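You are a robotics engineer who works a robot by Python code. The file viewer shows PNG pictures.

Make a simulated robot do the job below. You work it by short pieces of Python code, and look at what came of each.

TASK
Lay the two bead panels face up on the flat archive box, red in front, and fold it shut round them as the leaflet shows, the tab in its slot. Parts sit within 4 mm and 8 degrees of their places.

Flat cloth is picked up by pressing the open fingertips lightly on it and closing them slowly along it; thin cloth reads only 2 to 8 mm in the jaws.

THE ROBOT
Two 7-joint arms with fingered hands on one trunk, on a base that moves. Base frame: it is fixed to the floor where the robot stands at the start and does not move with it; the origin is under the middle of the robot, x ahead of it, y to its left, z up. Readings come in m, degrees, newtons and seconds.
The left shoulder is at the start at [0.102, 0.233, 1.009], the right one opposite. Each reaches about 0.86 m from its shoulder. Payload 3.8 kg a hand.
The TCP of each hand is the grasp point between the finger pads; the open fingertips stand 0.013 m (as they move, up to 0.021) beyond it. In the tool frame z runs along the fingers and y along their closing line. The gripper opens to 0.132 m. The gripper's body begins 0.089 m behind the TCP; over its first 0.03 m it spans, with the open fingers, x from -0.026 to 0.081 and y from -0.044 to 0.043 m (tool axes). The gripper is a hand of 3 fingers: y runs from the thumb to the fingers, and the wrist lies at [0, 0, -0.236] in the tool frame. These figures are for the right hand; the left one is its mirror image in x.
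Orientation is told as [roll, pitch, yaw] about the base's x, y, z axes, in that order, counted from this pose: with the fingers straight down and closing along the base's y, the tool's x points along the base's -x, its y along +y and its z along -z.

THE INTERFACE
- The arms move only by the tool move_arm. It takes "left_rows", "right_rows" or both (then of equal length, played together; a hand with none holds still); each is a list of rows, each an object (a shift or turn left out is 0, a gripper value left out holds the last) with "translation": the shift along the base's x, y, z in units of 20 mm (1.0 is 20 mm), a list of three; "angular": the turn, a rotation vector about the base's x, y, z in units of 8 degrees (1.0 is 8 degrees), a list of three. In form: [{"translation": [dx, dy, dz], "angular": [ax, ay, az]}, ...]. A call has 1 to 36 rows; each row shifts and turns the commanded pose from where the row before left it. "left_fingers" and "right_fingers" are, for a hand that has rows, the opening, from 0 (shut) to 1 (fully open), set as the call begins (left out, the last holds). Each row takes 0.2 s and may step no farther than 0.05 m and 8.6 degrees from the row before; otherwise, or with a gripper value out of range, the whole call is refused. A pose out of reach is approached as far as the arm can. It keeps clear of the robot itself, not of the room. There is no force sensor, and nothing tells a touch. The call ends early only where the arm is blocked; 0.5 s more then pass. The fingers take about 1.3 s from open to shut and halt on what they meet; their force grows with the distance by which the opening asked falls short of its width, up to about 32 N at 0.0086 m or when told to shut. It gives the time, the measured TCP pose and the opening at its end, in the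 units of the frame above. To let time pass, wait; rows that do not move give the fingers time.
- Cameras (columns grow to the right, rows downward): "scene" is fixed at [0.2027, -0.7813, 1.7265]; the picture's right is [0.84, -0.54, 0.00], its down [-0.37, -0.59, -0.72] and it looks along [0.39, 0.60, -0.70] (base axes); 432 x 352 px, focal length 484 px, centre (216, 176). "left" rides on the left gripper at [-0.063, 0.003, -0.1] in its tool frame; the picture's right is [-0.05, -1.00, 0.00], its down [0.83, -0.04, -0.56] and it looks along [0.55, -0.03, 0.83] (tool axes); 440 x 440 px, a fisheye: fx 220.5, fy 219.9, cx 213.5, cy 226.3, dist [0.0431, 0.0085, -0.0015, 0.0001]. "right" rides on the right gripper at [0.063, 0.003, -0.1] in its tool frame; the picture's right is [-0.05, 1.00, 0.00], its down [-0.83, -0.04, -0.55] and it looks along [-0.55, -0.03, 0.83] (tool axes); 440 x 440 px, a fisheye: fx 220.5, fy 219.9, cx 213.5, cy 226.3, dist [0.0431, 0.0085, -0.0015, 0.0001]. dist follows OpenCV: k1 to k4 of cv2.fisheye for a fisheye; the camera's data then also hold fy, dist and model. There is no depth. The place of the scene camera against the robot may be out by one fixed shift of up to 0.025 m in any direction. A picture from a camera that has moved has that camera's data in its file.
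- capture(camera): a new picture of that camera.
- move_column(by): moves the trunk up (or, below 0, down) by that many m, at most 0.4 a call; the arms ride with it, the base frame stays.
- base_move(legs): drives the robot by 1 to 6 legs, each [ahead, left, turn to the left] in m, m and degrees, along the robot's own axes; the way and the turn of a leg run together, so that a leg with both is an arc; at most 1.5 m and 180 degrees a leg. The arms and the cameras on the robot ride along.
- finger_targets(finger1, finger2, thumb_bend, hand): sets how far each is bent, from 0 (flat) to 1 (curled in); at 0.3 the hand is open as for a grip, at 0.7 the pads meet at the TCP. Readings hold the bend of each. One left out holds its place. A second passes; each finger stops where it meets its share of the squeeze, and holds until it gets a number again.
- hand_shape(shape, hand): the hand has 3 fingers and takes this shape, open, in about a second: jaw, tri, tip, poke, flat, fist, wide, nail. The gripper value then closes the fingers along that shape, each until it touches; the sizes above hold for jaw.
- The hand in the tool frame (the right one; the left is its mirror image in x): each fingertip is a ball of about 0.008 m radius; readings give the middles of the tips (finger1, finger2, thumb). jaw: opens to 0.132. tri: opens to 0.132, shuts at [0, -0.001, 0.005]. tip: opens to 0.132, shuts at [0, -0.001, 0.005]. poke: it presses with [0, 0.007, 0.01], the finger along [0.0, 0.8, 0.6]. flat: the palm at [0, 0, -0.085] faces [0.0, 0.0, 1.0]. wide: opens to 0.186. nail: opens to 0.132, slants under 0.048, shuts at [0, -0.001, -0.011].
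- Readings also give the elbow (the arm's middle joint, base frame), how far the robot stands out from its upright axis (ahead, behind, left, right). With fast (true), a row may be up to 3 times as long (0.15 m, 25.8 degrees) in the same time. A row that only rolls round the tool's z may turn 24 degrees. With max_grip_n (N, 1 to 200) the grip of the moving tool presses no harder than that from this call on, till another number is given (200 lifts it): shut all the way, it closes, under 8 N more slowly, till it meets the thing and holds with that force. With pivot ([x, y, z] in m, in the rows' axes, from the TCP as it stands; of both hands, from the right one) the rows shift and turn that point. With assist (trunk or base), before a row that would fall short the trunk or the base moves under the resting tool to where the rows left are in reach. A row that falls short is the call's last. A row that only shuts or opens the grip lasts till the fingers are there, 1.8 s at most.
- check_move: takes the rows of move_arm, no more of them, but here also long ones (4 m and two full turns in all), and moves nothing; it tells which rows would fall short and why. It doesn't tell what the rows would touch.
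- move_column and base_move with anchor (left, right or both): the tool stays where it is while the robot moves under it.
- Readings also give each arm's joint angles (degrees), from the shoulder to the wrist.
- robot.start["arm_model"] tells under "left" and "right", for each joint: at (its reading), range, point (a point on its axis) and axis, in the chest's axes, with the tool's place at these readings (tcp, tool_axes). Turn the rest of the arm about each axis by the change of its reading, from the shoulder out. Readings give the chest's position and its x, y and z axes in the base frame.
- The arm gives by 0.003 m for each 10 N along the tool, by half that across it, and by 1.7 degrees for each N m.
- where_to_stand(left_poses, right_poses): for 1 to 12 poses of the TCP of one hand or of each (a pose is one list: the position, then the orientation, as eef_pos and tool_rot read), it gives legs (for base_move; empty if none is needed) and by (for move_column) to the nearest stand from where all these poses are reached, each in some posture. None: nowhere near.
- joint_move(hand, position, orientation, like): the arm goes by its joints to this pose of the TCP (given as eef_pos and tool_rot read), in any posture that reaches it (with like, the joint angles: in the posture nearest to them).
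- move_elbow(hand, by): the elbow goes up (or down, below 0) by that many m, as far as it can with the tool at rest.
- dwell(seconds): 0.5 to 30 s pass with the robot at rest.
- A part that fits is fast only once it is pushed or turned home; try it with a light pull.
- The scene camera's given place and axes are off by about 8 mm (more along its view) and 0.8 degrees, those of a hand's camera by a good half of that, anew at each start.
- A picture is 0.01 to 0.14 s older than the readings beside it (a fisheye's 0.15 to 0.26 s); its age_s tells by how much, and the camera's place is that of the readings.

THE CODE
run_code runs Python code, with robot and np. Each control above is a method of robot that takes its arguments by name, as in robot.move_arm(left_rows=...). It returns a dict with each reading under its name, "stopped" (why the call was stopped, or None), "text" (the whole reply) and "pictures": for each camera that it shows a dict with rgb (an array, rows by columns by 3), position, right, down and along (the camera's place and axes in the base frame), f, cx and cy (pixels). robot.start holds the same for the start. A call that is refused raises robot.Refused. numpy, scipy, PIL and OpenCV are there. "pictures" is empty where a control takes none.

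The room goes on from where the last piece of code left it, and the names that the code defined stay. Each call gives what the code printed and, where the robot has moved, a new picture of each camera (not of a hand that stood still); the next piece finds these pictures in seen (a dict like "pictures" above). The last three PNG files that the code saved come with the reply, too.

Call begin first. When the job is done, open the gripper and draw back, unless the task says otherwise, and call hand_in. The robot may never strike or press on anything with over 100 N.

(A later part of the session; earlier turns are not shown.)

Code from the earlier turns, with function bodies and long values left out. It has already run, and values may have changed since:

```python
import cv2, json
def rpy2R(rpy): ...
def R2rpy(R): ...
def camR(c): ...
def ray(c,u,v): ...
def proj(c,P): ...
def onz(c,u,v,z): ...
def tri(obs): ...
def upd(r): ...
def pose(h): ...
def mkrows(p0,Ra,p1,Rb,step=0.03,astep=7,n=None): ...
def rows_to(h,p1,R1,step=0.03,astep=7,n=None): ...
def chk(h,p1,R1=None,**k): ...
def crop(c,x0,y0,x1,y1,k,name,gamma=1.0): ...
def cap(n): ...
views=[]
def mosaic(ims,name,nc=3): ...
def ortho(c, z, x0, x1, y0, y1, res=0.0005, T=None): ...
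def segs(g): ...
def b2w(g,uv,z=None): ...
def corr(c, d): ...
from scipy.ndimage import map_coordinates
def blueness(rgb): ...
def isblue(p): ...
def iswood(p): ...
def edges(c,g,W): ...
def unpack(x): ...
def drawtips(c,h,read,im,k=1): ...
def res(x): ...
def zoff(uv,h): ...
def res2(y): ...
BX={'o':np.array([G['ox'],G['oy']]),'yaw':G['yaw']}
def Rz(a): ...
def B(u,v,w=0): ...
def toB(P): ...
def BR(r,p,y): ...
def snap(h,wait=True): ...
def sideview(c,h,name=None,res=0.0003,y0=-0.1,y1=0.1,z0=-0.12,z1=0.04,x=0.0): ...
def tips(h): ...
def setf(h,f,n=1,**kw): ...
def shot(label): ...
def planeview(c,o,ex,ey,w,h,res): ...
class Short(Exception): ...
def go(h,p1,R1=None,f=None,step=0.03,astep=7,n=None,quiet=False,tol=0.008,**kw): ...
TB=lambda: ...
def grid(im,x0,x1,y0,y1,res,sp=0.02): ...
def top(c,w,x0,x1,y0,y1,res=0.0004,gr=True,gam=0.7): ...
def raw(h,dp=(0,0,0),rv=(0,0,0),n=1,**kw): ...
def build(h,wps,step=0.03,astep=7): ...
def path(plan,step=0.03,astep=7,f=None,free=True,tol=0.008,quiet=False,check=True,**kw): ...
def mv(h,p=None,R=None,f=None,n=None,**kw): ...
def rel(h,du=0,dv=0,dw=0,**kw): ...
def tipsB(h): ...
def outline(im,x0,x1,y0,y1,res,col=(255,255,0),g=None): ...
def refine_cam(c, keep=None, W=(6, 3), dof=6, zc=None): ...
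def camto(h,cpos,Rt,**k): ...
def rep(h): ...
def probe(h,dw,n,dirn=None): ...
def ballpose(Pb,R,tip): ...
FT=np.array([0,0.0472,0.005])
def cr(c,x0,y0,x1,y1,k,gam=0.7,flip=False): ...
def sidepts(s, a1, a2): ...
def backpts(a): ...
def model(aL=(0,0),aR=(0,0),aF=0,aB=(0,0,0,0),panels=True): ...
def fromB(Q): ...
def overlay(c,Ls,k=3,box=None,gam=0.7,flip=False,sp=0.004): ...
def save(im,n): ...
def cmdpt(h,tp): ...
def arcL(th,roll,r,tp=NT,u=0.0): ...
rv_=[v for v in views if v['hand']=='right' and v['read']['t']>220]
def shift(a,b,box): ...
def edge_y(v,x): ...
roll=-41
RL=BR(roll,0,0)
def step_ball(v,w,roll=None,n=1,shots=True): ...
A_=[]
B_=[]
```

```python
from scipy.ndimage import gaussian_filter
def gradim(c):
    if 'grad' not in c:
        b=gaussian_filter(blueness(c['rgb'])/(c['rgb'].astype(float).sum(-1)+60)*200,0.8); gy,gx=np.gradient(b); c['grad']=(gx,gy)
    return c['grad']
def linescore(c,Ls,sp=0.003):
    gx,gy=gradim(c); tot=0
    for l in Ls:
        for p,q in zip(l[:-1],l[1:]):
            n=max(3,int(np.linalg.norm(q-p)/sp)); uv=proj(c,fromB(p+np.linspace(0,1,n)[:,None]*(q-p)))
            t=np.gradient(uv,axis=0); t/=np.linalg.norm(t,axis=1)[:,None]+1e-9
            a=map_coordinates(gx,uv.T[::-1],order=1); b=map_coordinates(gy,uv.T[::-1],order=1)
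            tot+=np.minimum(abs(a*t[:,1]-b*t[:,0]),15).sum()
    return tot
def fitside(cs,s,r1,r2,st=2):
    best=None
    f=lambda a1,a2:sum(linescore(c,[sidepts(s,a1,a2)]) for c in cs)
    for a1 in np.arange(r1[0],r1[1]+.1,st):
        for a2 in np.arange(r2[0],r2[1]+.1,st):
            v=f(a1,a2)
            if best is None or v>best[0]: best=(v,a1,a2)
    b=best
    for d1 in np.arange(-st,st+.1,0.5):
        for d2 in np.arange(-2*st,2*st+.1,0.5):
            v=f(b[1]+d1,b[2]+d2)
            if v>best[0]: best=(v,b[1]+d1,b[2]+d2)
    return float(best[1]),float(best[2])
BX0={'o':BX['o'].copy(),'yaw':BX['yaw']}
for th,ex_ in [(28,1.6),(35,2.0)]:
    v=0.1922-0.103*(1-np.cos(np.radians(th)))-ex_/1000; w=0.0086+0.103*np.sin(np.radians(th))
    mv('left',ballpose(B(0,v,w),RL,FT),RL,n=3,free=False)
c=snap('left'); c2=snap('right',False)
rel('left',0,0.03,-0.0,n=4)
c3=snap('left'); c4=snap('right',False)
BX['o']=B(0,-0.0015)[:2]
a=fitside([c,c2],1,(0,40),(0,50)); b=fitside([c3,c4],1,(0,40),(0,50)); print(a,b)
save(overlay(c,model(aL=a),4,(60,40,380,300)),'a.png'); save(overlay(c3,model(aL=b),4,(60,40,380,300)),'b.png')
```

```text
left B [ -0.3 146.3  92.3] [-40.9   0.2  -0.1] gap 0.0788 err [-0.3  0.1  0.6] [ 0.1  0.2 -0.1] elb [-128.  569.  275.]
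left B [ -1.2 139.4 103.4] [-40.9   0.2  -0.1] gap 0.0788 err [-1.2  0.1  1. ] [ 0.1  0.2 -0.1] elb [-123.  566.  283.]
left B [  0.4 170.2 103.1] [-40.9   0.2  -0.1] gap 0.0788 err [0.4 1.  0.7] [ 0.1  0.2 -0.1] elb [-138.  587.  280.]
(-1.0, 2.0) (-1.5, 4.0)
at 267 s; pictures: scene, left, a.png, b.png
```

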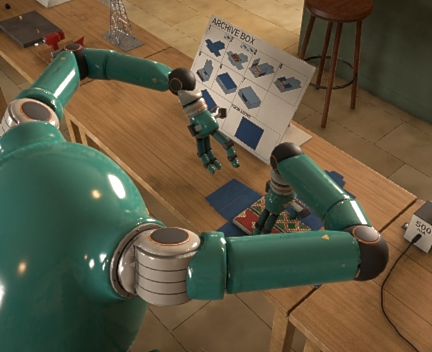

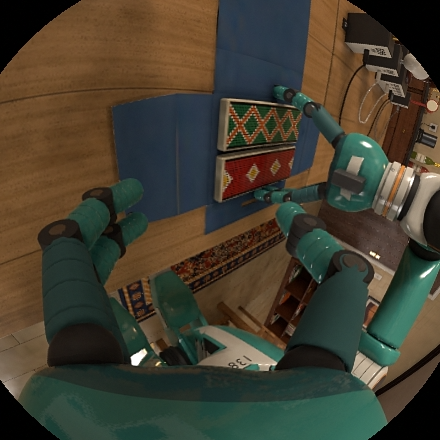

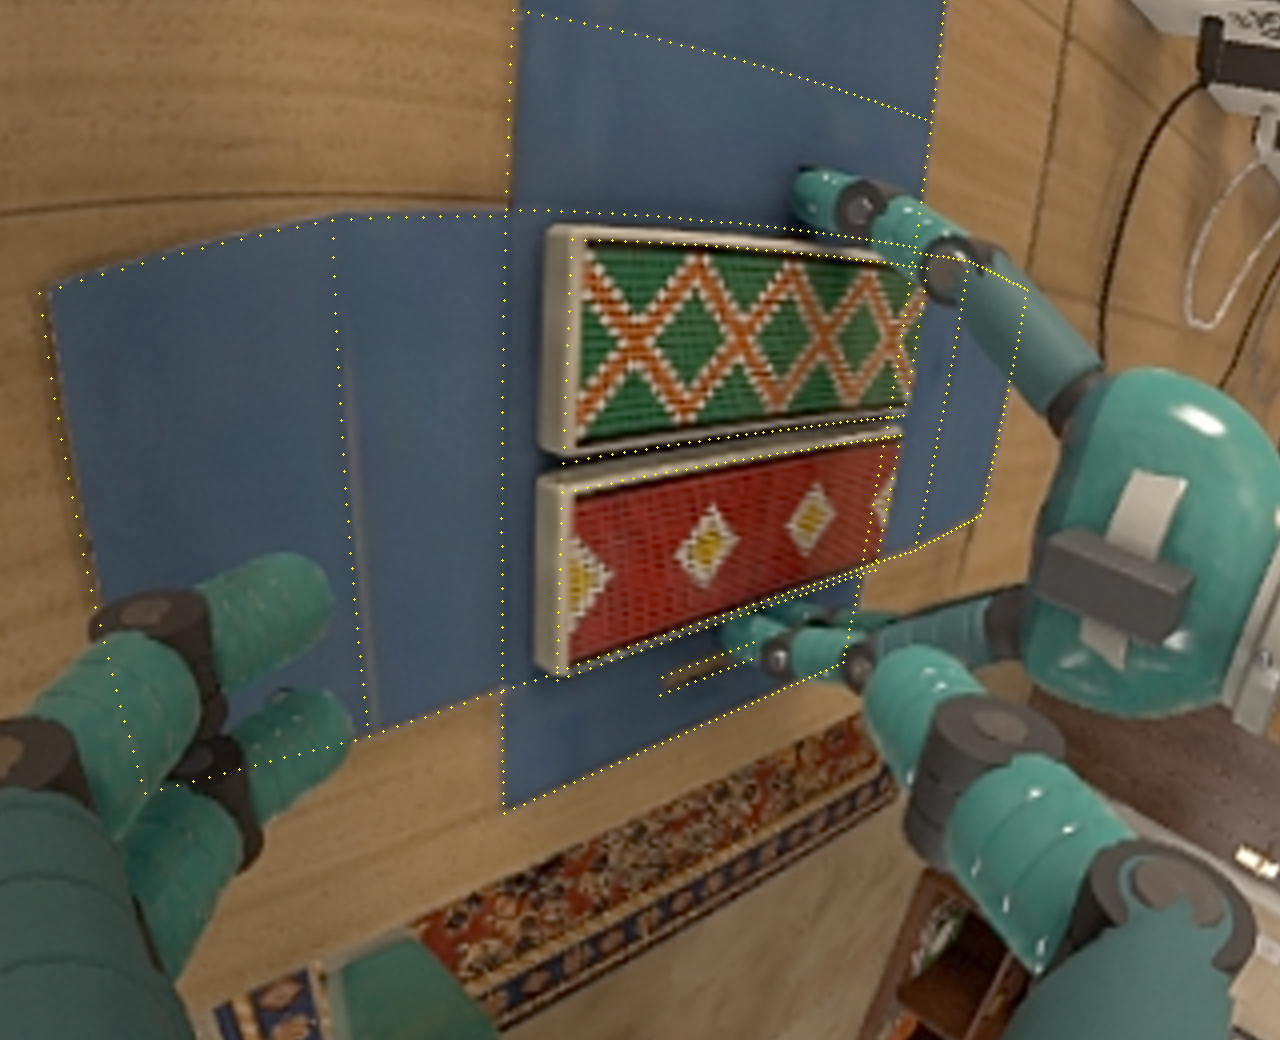

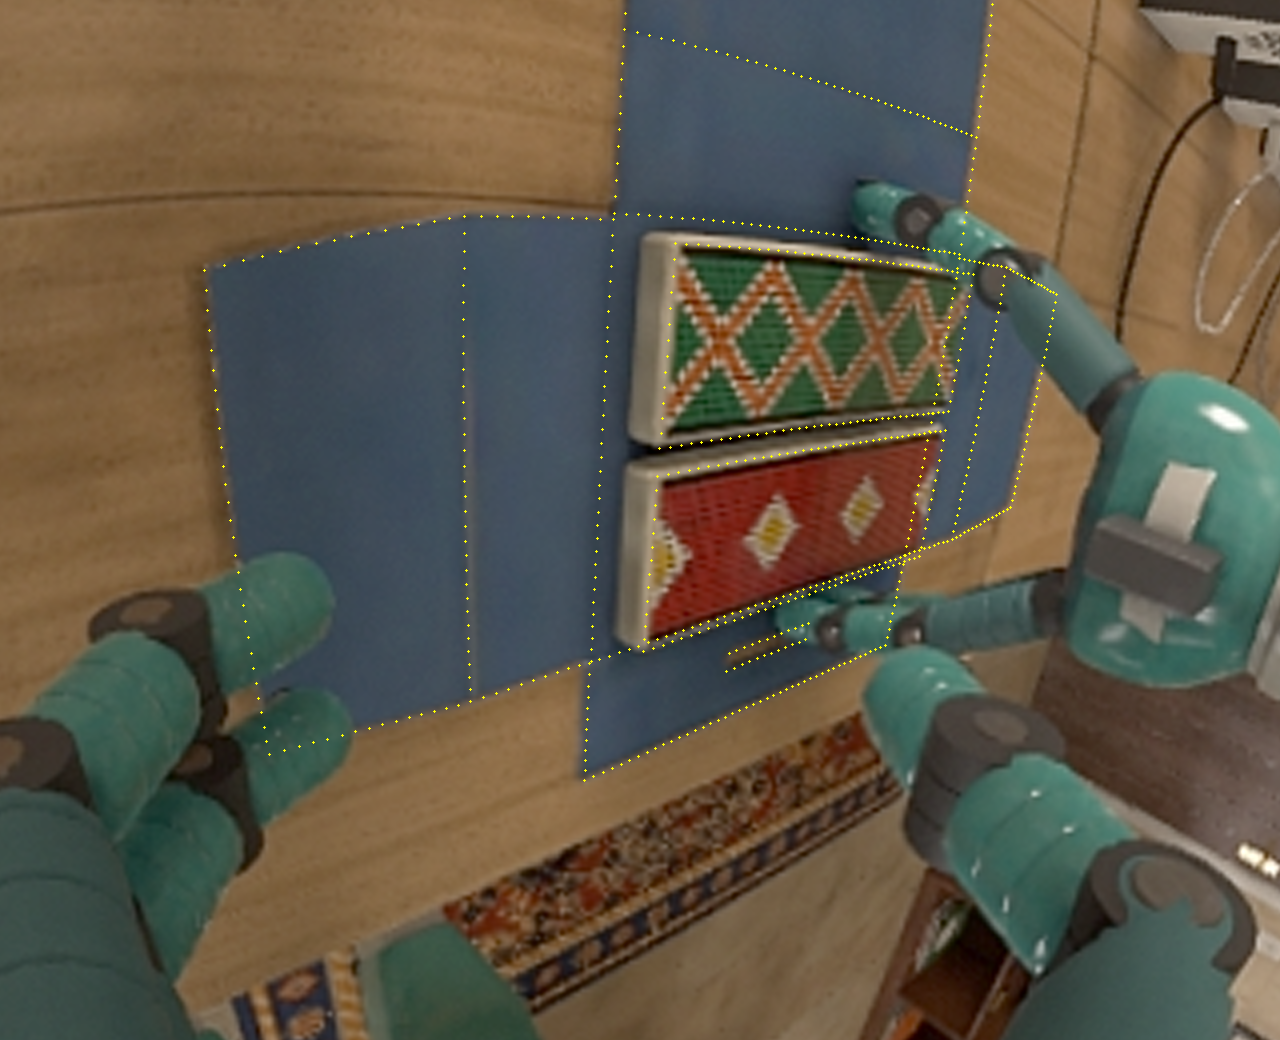

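```python
# BX is now shifted 1.5 mm with the blank
mv('left',ballpose(B(0,0.21,0.04),RL,FT),RL)
mv('left',ballpose(B(0,0.206,0.012),RL,FT),RL,step=0.012)
mv('left',ballpose(B(0,0.206,0.0062),RL,FT),RL,free=False)
A_=[];B_=[]
for v,w in [(0.199,0.0062),(0.196,0.0062),(0.194,0.0062)]:
    c,c2=step_ball(v,w)
def ballarc(a,r): return (0.1315+r*np.cos(np.radians(a))+0.0048,0.0008+r*np.sin(np.radians(a))+0.0078)
def wp(v,w,n=1,R=None):
    R=RL if R is None else R
    return (ballpose(B(0,v,w),R,FT),R,n)
path({'left':[wp(*ballarc(a,r)) for a,r in [(0,0.0572),(3,0.0568),(7,0.0566),(12,0.0566),(18,0.0566),(25,0.0568),(32,0.057),(40,0.0572)]]},free=False)
c=snap('left',False); c2=snap('right',False); print(tipsB('left')*1000,tips('left'))
a=fitside([c,c2],1,(0,20),(0,60)); print(a)
save(overlay(c,model(aL=a),4,(60,40,380,300)),'a.png'); save(overlay(c2,model(aL=a),6,(140,290,300,420),flip=True),'b.png')
```

```text
left B [ -1.1 177.   74.1] [-40.9   0.2  -0.1] gap 0.0788 err [-1.1 -0.7 -0.6] [ 0.1  0.2 -0.1] elb [-146.  591.  269.]
left B [  0.1 173.5  47.7] [-40.9   0.2  -0.1] gap 0.0788 err [ 0.1 -0.1  1. ] [ 0.1  0.2 -0.1] elb [-147.  584.  252.]
left B [ -0.2 172.6  41.4] [-40.9   0.1  -0.1] gap 0.0778 err [-0.2 -1.1  0.5] [ 0.1  0.1 -0.1] elb [-145.  587.  251.]
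cmd 0.199 0.0062 ball [ -0.  198.    8.2] fy [47.  47.2] edge 1.2 panel [ 0.59 -4.32]
cmd 0.196 0.0062 ball [  1.  196.1   6.8] fy [46.8 47.2] edge 1.0 panel [ 0.42 -4.48]
cmd 0.194 0.0062 ball [  1.8 195.4   9.3] fy [47.9 47.2] edge 0.9 panel [ 0.56 -4.59]
left B [  0.3 151.   82. ] [-40.4  -0.3  -0. ] gap 0.0821 err [0.3 3.2 1.9] [ 0.6 -0.3 -0. ] elb [-132.  573.  270.]
[[ 13.1054 185.1741  45.7313]
 [-11.5958 185.4368  45.9065]
 [ -0.342  112.5269 110.1173]] [[-0.0126  0.0496  0.0055]
 [ 0.0121  0.0496  0.0051]
 [ 0.0005 -0.0475  0.0035]]
(7.5, 21.0)
at 274 s; pictures: scene, left, a.png, b.png
```

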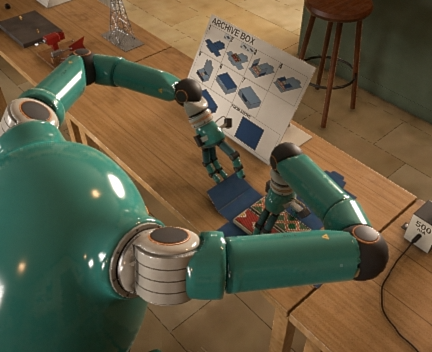

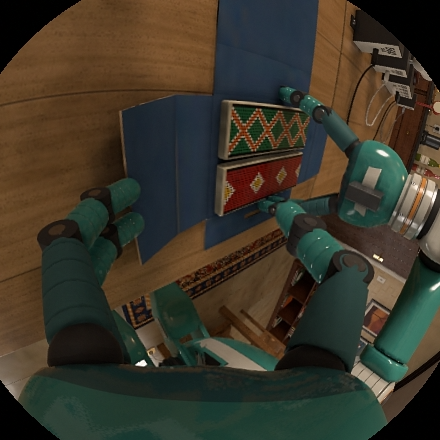

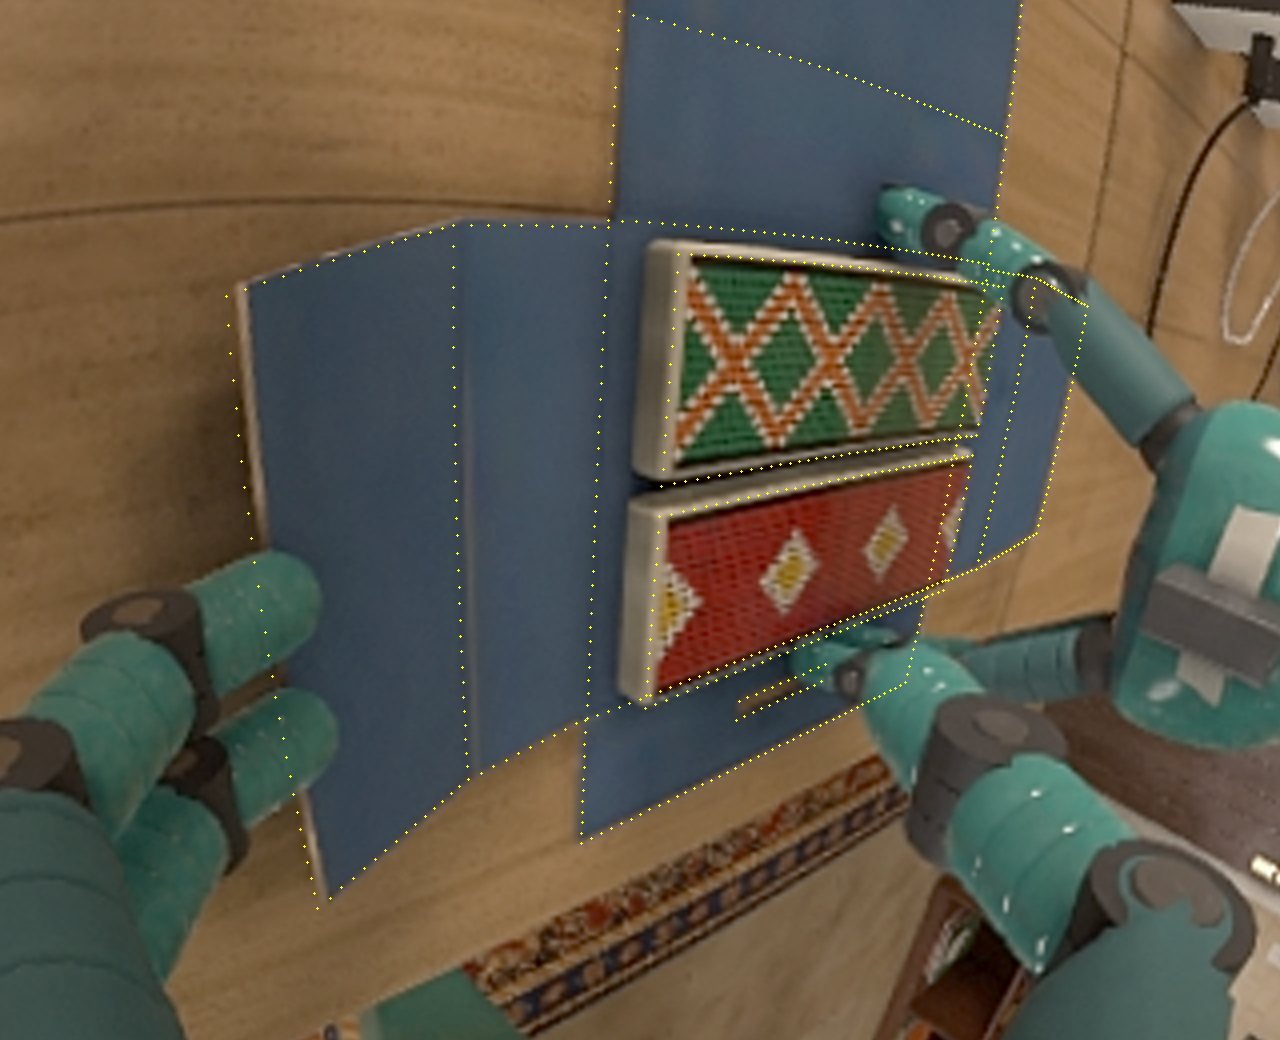

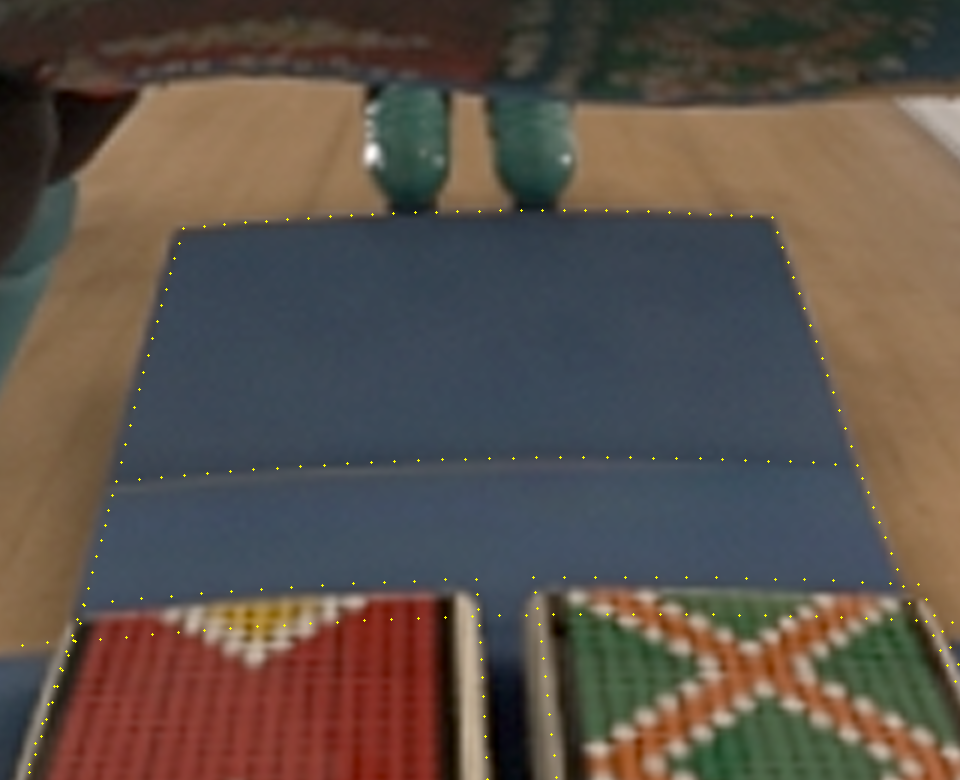

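```python
path({'left':[wp(*ballarc(a,r)) for a,r in [(45,0.0575),(50,0.0578),(55,0.058)]]},free=False)
c=snap('left',False); c2=snap('right',False); print(tipsB('left')*1000,tips('left'))
print('panel',shift(rv_[0],c2,(110,130,310,290)).round(2))
BX['o']=B(0,-0.0015)[:2]
a=fitside([c,c2],1,(0,30),(0,70)); print(a)
save(overlay(c,model(aL=a),4,(60,40,380,300)),'a.png'); save(overlay(c2,model(aL=a),6,(140,290,300,420),flip=True),'b.png')
```

```text
left B [  0.3 139.1  91.1] [-41.2  -0.1  -0.1] gap 0.0783 err [0.3 1.8 0.2] [-0.2 -0.1 -0.1] elb [-124.  567.  273.]
[[ 12.5796 171.7028  56.015 ]
 [-11.3233 169.9887  55.7856]
 [  0.2331 100.087  119.9052]] [[-0.0122  0.0477  0.0049]
 [ 0.0117  0.0465  0.0062]
 [-0.0001 -0.0483  0.004 ]]
panel [ 0.82 -5.74]
(1.0, 14.0)
at 276 s; pictures: scene, left, a.png, b.png
```

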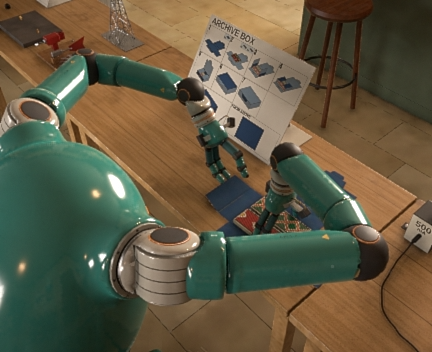

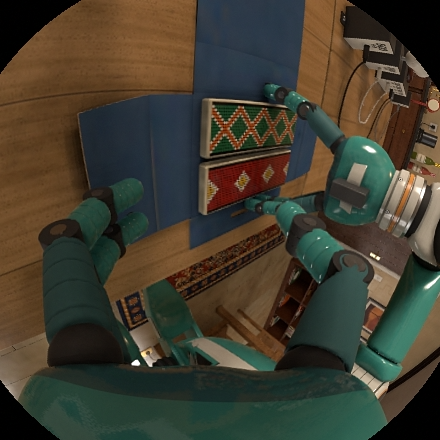

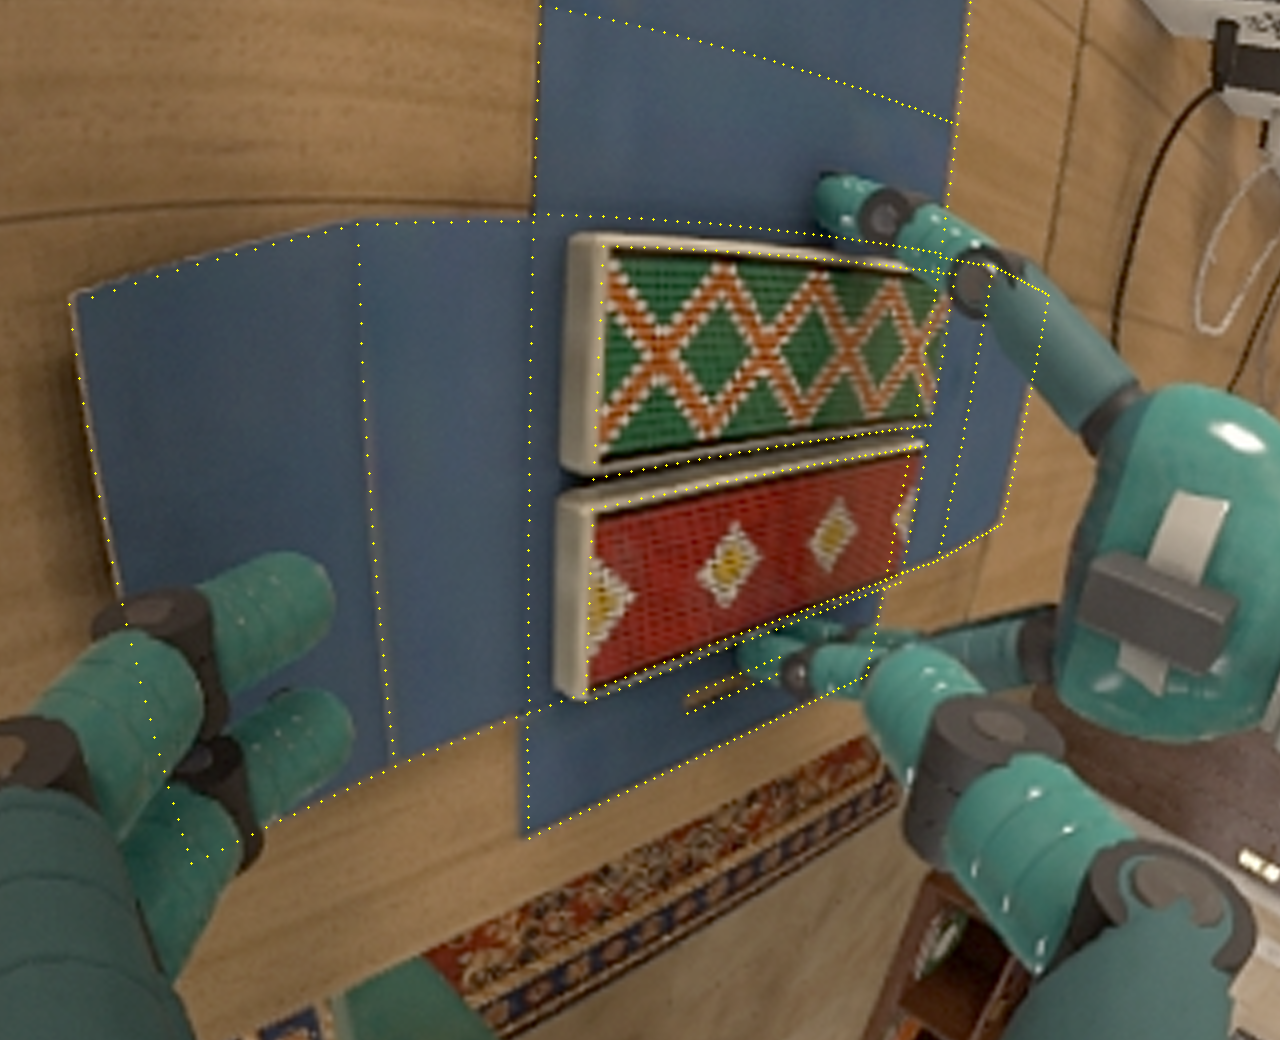

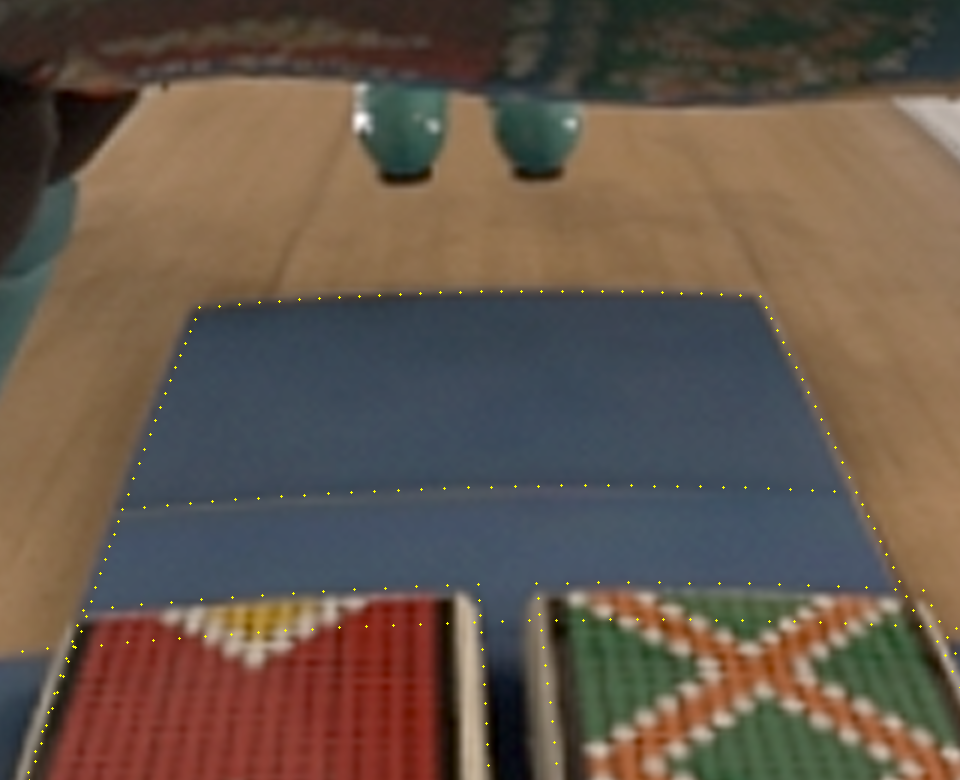

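```python
r52=BR(-52,0,0); r58=BR(-58,0,0); r62=BR(-62,0,0)
path({'left':[wp(0.215,0.056,3),wp(0.212,0.02,3,r52),wp(0.21,0.0098,2,r52)]})
def look(s=1,r1=(0,130),r2=(0,110),st=4,both=True,name='a.png'):
    c=snap('left'); c2=snap('right',False)
    a=fitside([c,c2] if both else [c],s,r1,r2,st); print('fit',a,'panel',shift(rv_[0],c2,(110,130,310,290)).round(2))
    kw={'aL' if s>0 else 'aR':a}
    save(np.hstack([overlay(c,model(**kw),2),overlay(c2,model(**kw),2,flip=True)]),name); return c,c2,a
path({'left':[wp(0.19,0.0098,3,r52),wp(0.178,0.0105,2,r52),wp(0.168,0.018,2,r58)]},free=False)
c,c2,a=look(1,(0,40),(0,60))
```

```text
left B [  0.7 184.6  50.8] [-52.1   0.2  -0. ] gap 0.0783 err [ 0.7 -0.3  0.7] [-0.1  0.2 -0. ] elb [-177.  612.  232.]
left B [  0.1 148.8  60.7] [-57.9  -0.1  -0.1] gap 0.0788 err [0.1 1.6 0. ] [ 0.1 -0.1 -0.1] elb [-163.  598.  215.]
fit (7.0, 22.0) panel [ 0.6  -6.17]
at 280 s; pictures: scene, left, a.png
```

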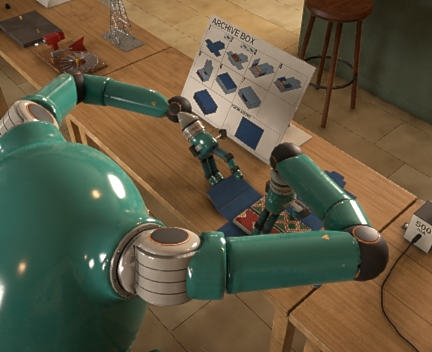

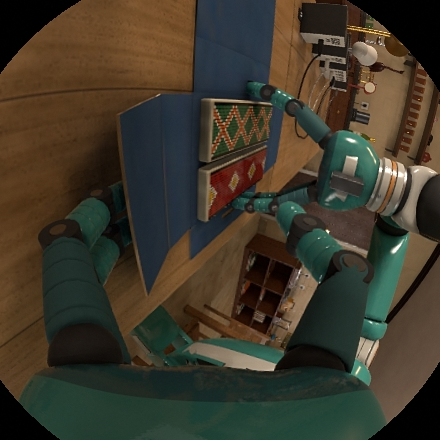

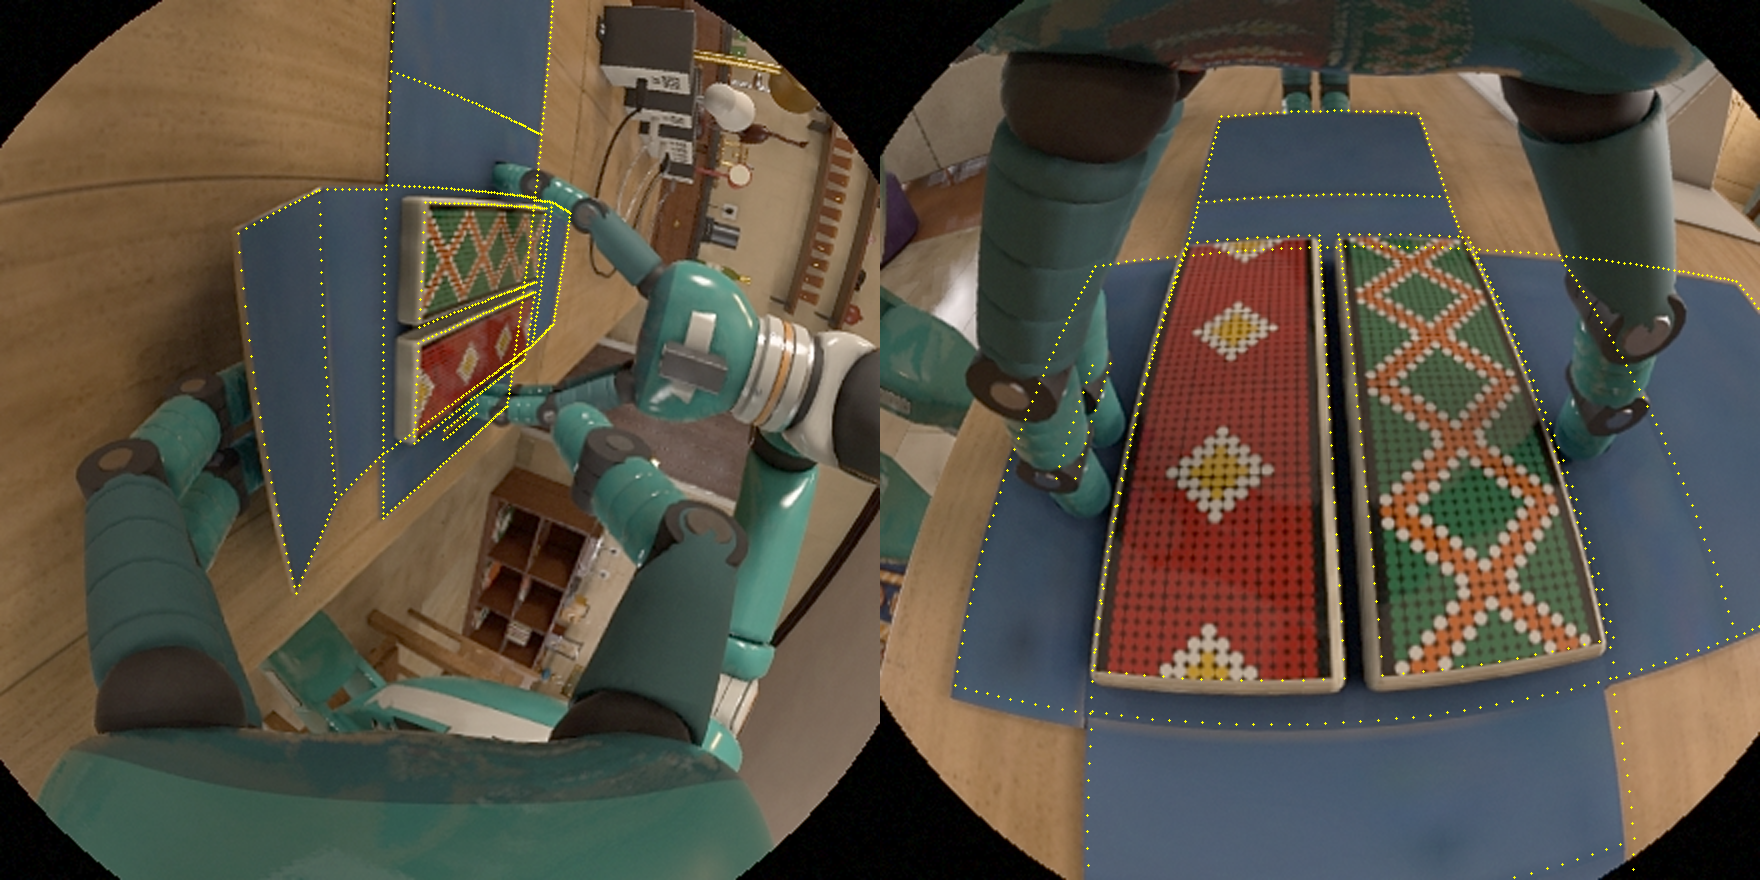

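```python
def wallball(a1,s=0.036,off=0.0092):
    a=np.radians(a1); return (0.0885+s*np.cos(a)+off*np.sin(a),0.001+s*np.sin(a)-off*np.cos(a))
path({'left':[wp(0.156,0.028,2,r62),wp(0.142,0.034,2,r62),wp(0.13,0.033,2,r62)]},free=False)
c,c2,a=look(1,(10,70),(0,70),name='a.png')
path({'left':[wp(*wallball(55,0.038),2,r62),wp(*wallball(62),2,r62)]},free=False)
c,c2,a=look(1,(30,90),(0,70),name='b.png')
```

```text
left B [  0.7 114.1  78. ] [-61.7   0.   -0.1] gap 0.08 err [0.7 1.9 1. ] [ 0.3 -0.  -0.1] elb [-153.  578.  203.]
fit (40.0, 20.5) panel [ 0.6  -6.52]
left B [ 0.8 98.2 73.3] [-61.7   0.   -0.1] gap 0.0797 err [0.8 2.4 0.8] [ 0.3 -0.  -0.1] elb [-144.  565.  200.]
fit (55.0, 17.0) panel [ 0.76 -6.77]
at 284 s; pictures: scene, left, a.png, b.png
```

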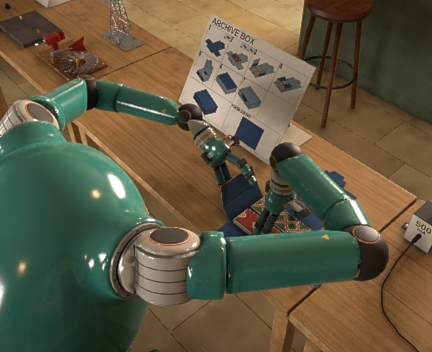

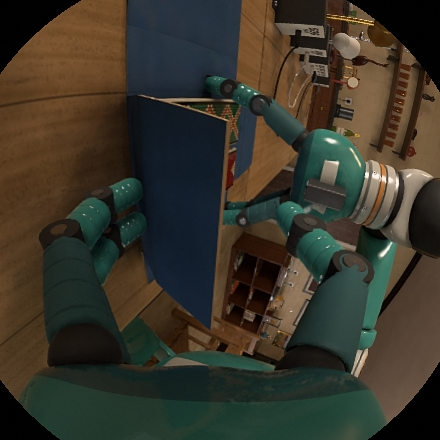

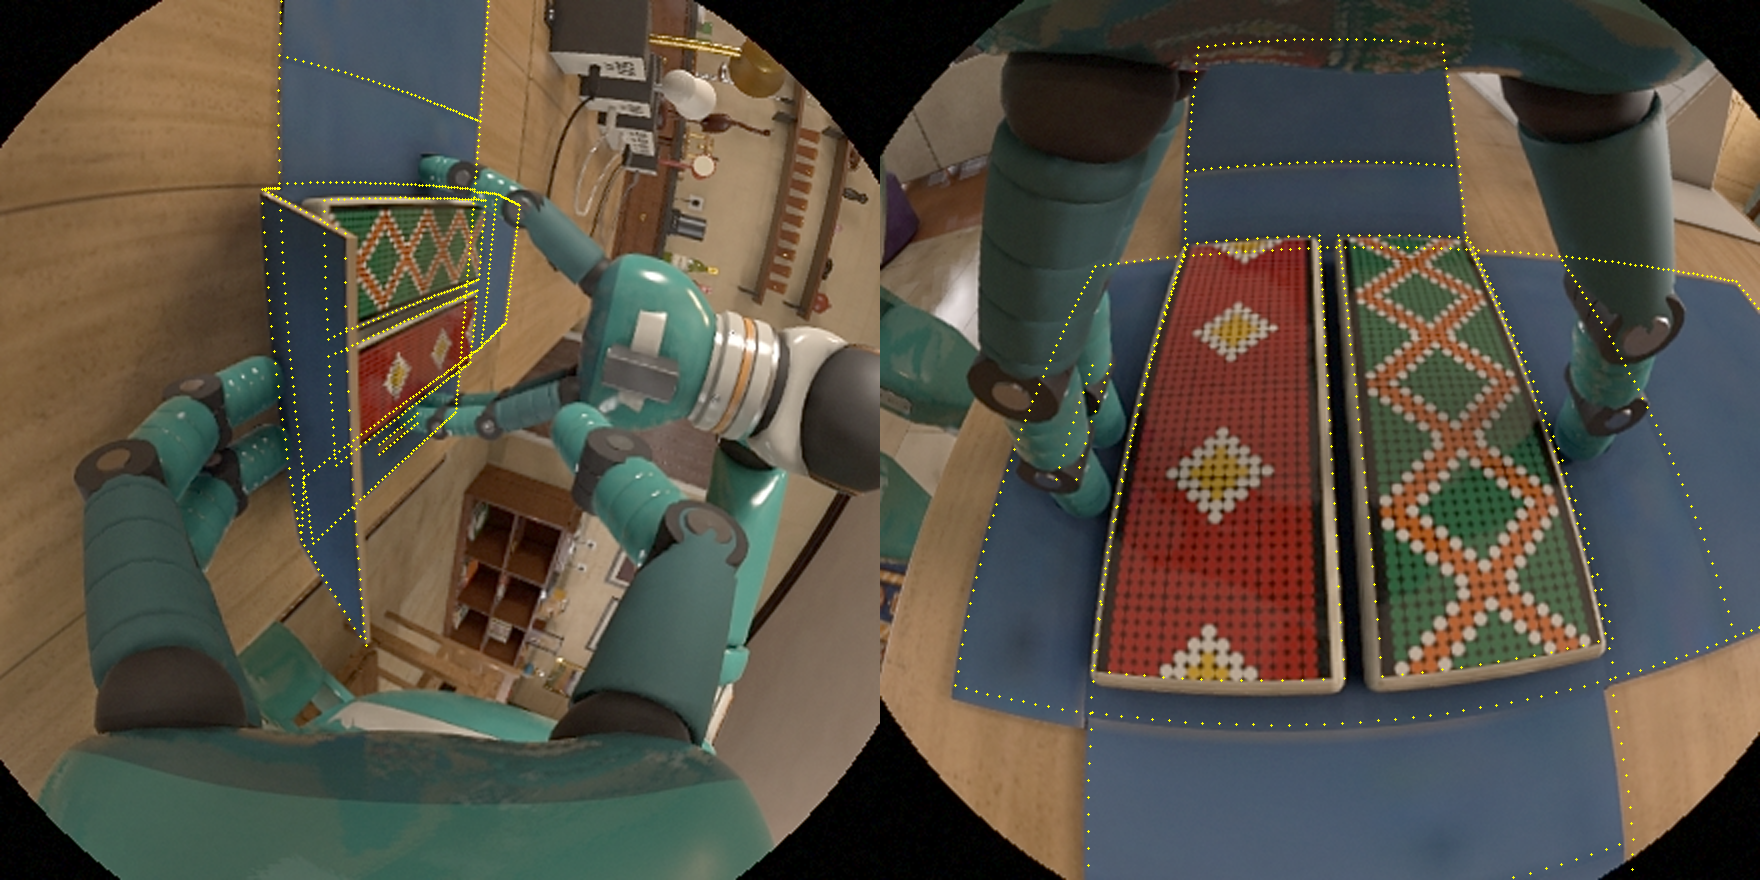

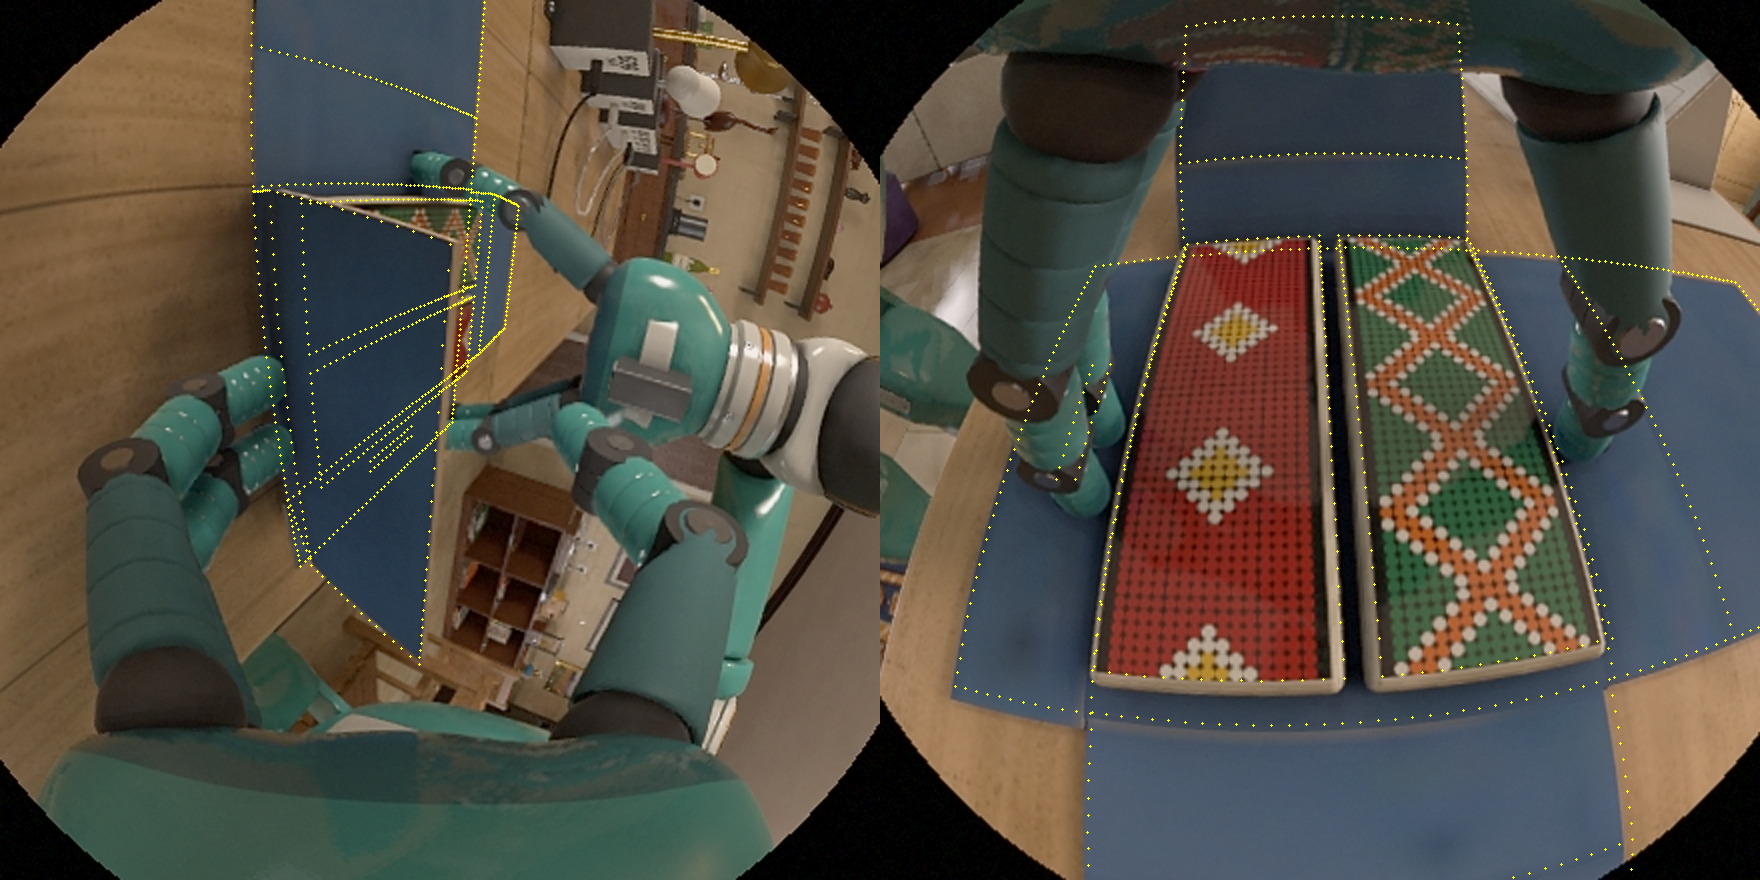

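```python
path({'left':[wp(*wallball(a),1,r62) for a in (68,74,80,86,92,96)]},free=False)
c,c2,a=look(1,(70,110),(0,40),name='a.png')
path({'left':[wp(*wallball(a),1,r62) for a in (88,80,72,64,56)]},free=False)
c,c2,a=look(1,(50,110),(0,40),name='b.png')
```

```text
left B [-0.4 78.1 82. ] [-61.7   0.   -0.1] gap 0.0799 err [-0.4  1.9  0.2] [ 0.3 -0.  -0.1] elb [-132.  552.  203.]
fit (86.0, 18.5) panel [ 1.37 -7.18]
left B [ 0.5 99.  68.8] [-61.9   0.1  -0.2] gap 0.0802 err [ 0.5  0.5 -0.9] [ 0.1  0.1 -0.2] elb [-144.  566.  197.]
fit (48.0, 28.5) panel [ 1.4  -7.16]
at 288 s; pictures: scene, left, a.png, b.png
```

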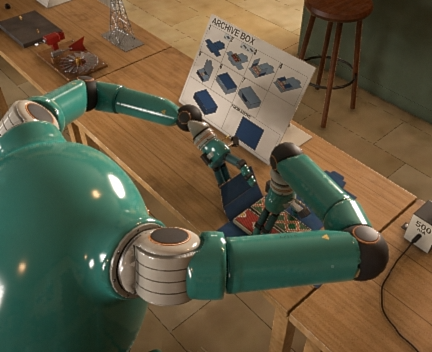

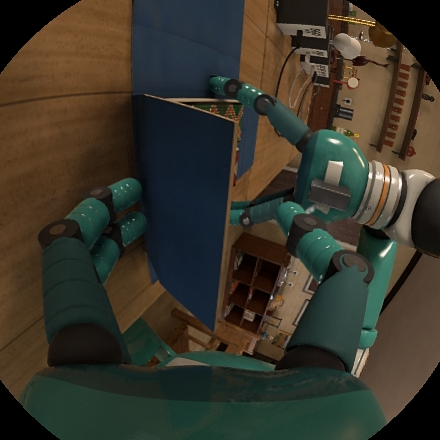

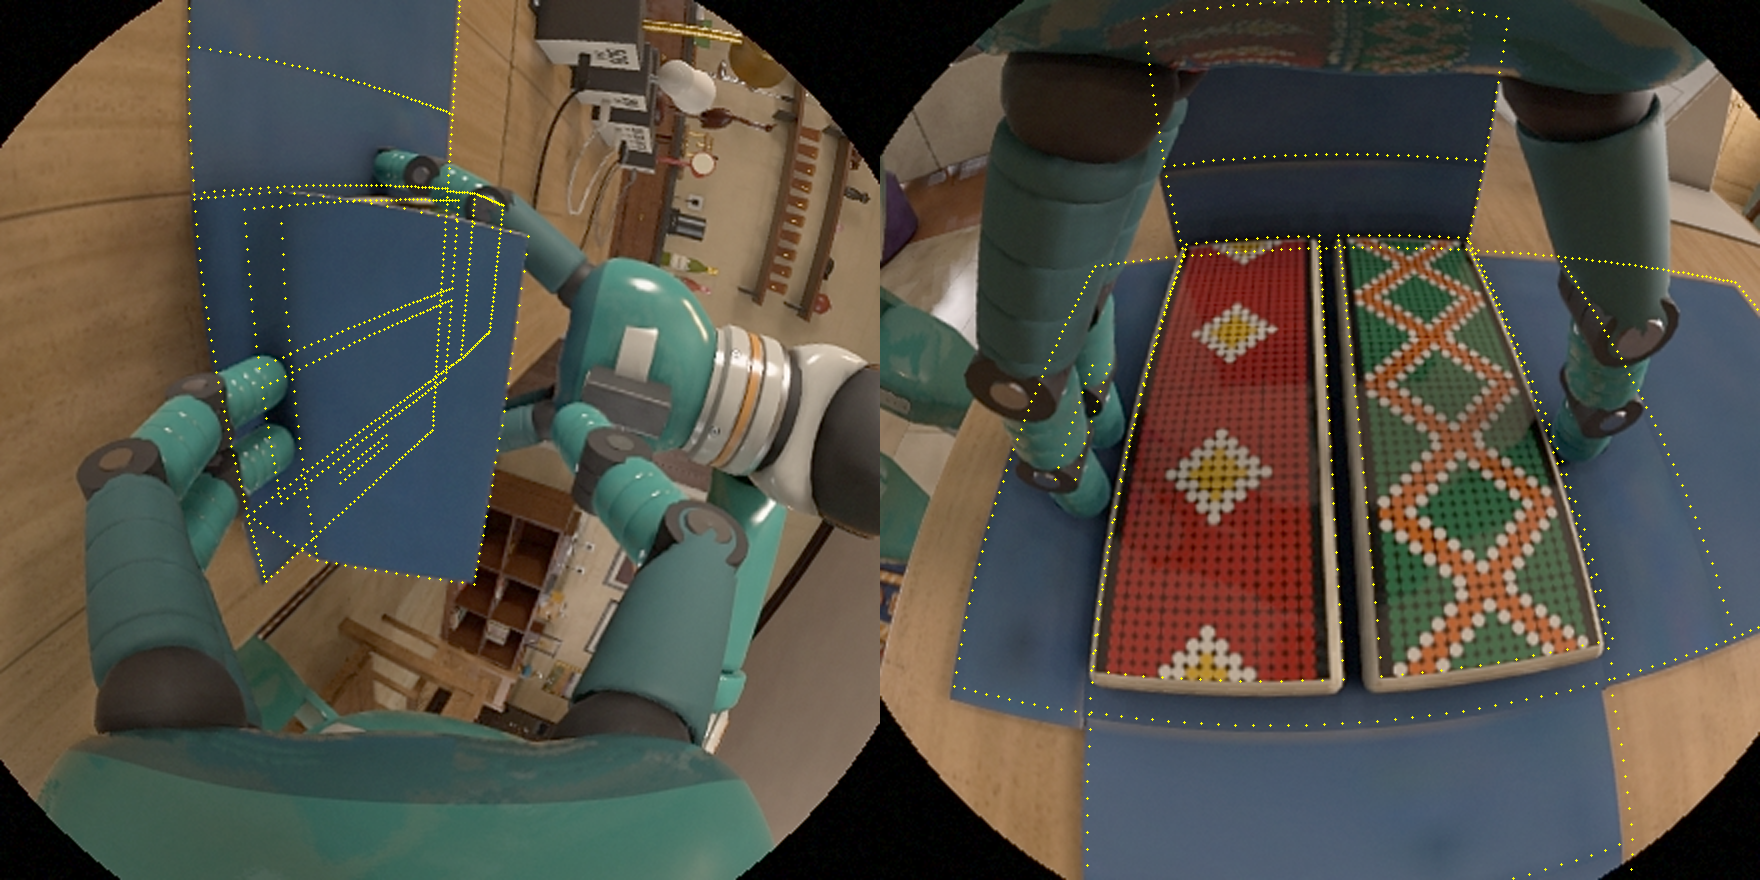

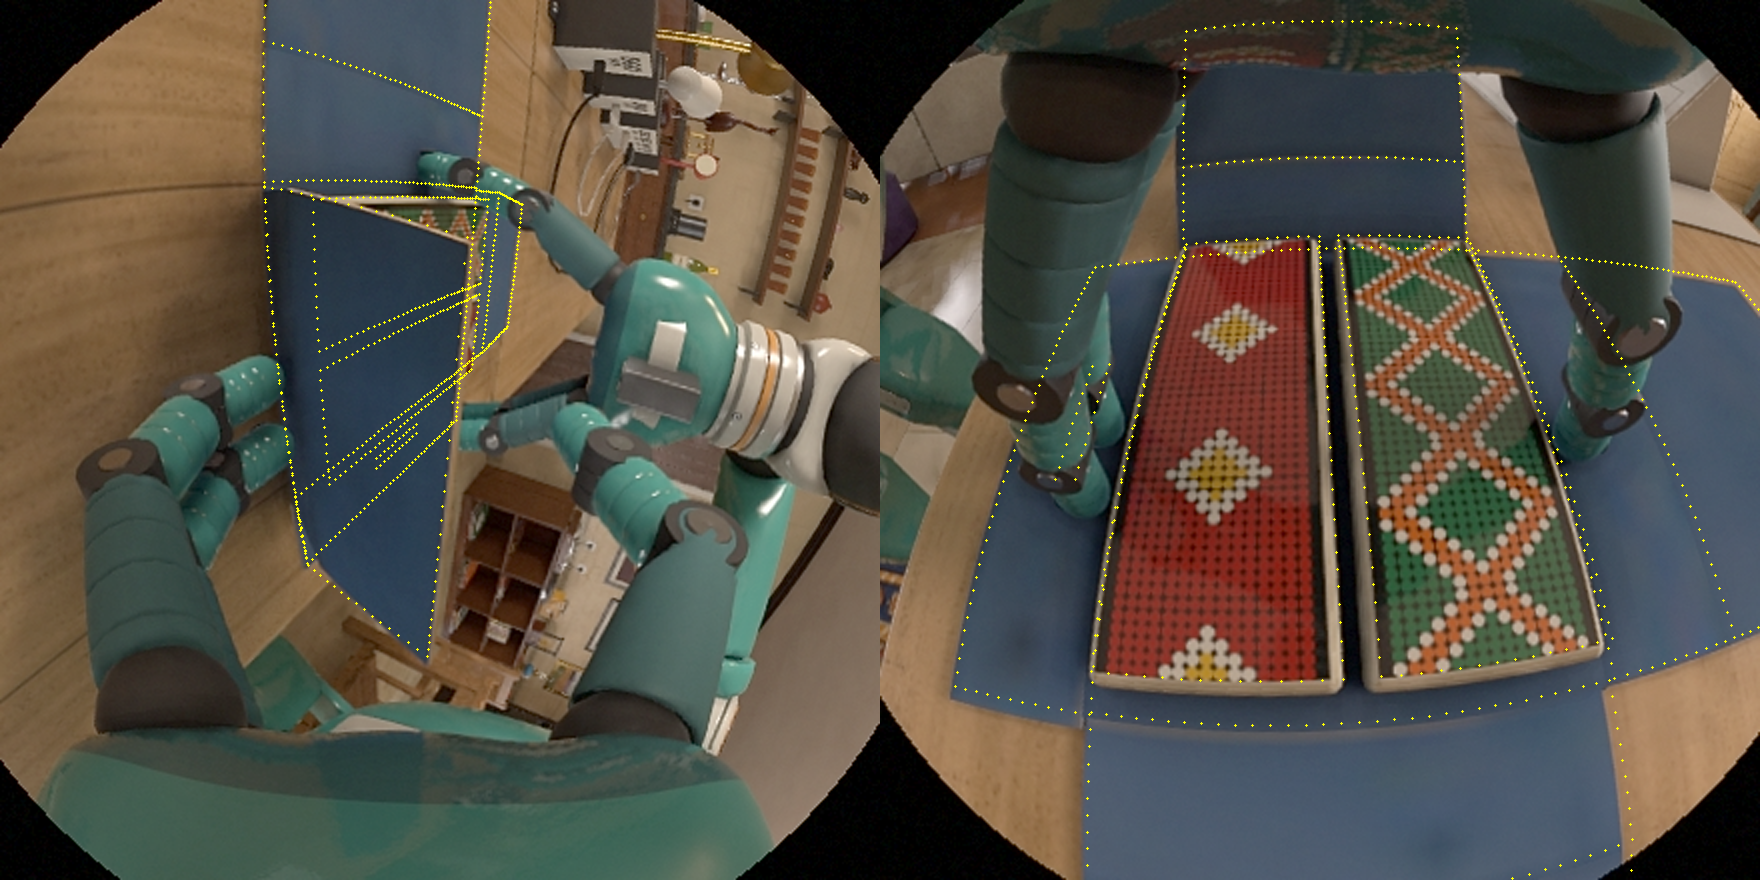

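```python
path({'left':[wp(*wallball(a),1,r62) for a in (48,40)]+[wp(0.135,0.02,2,r62)]},free=False)
c,c2,a=look(1,(30,80),(16,18),st=2,name='a.png')
```

```text
left B [  0.3 118.   63.2] [-61.8  -0.1  -0.1] gap 0.0805 err [ 0.3  0.7 -0.8] [ 0.2 -0.1 -0.1] elb [-158.  580.  197.]
fit (54.5, 16.0) panel [ 0.81 -6.99]
at 290 s; pictures: scene, left, a.png
```

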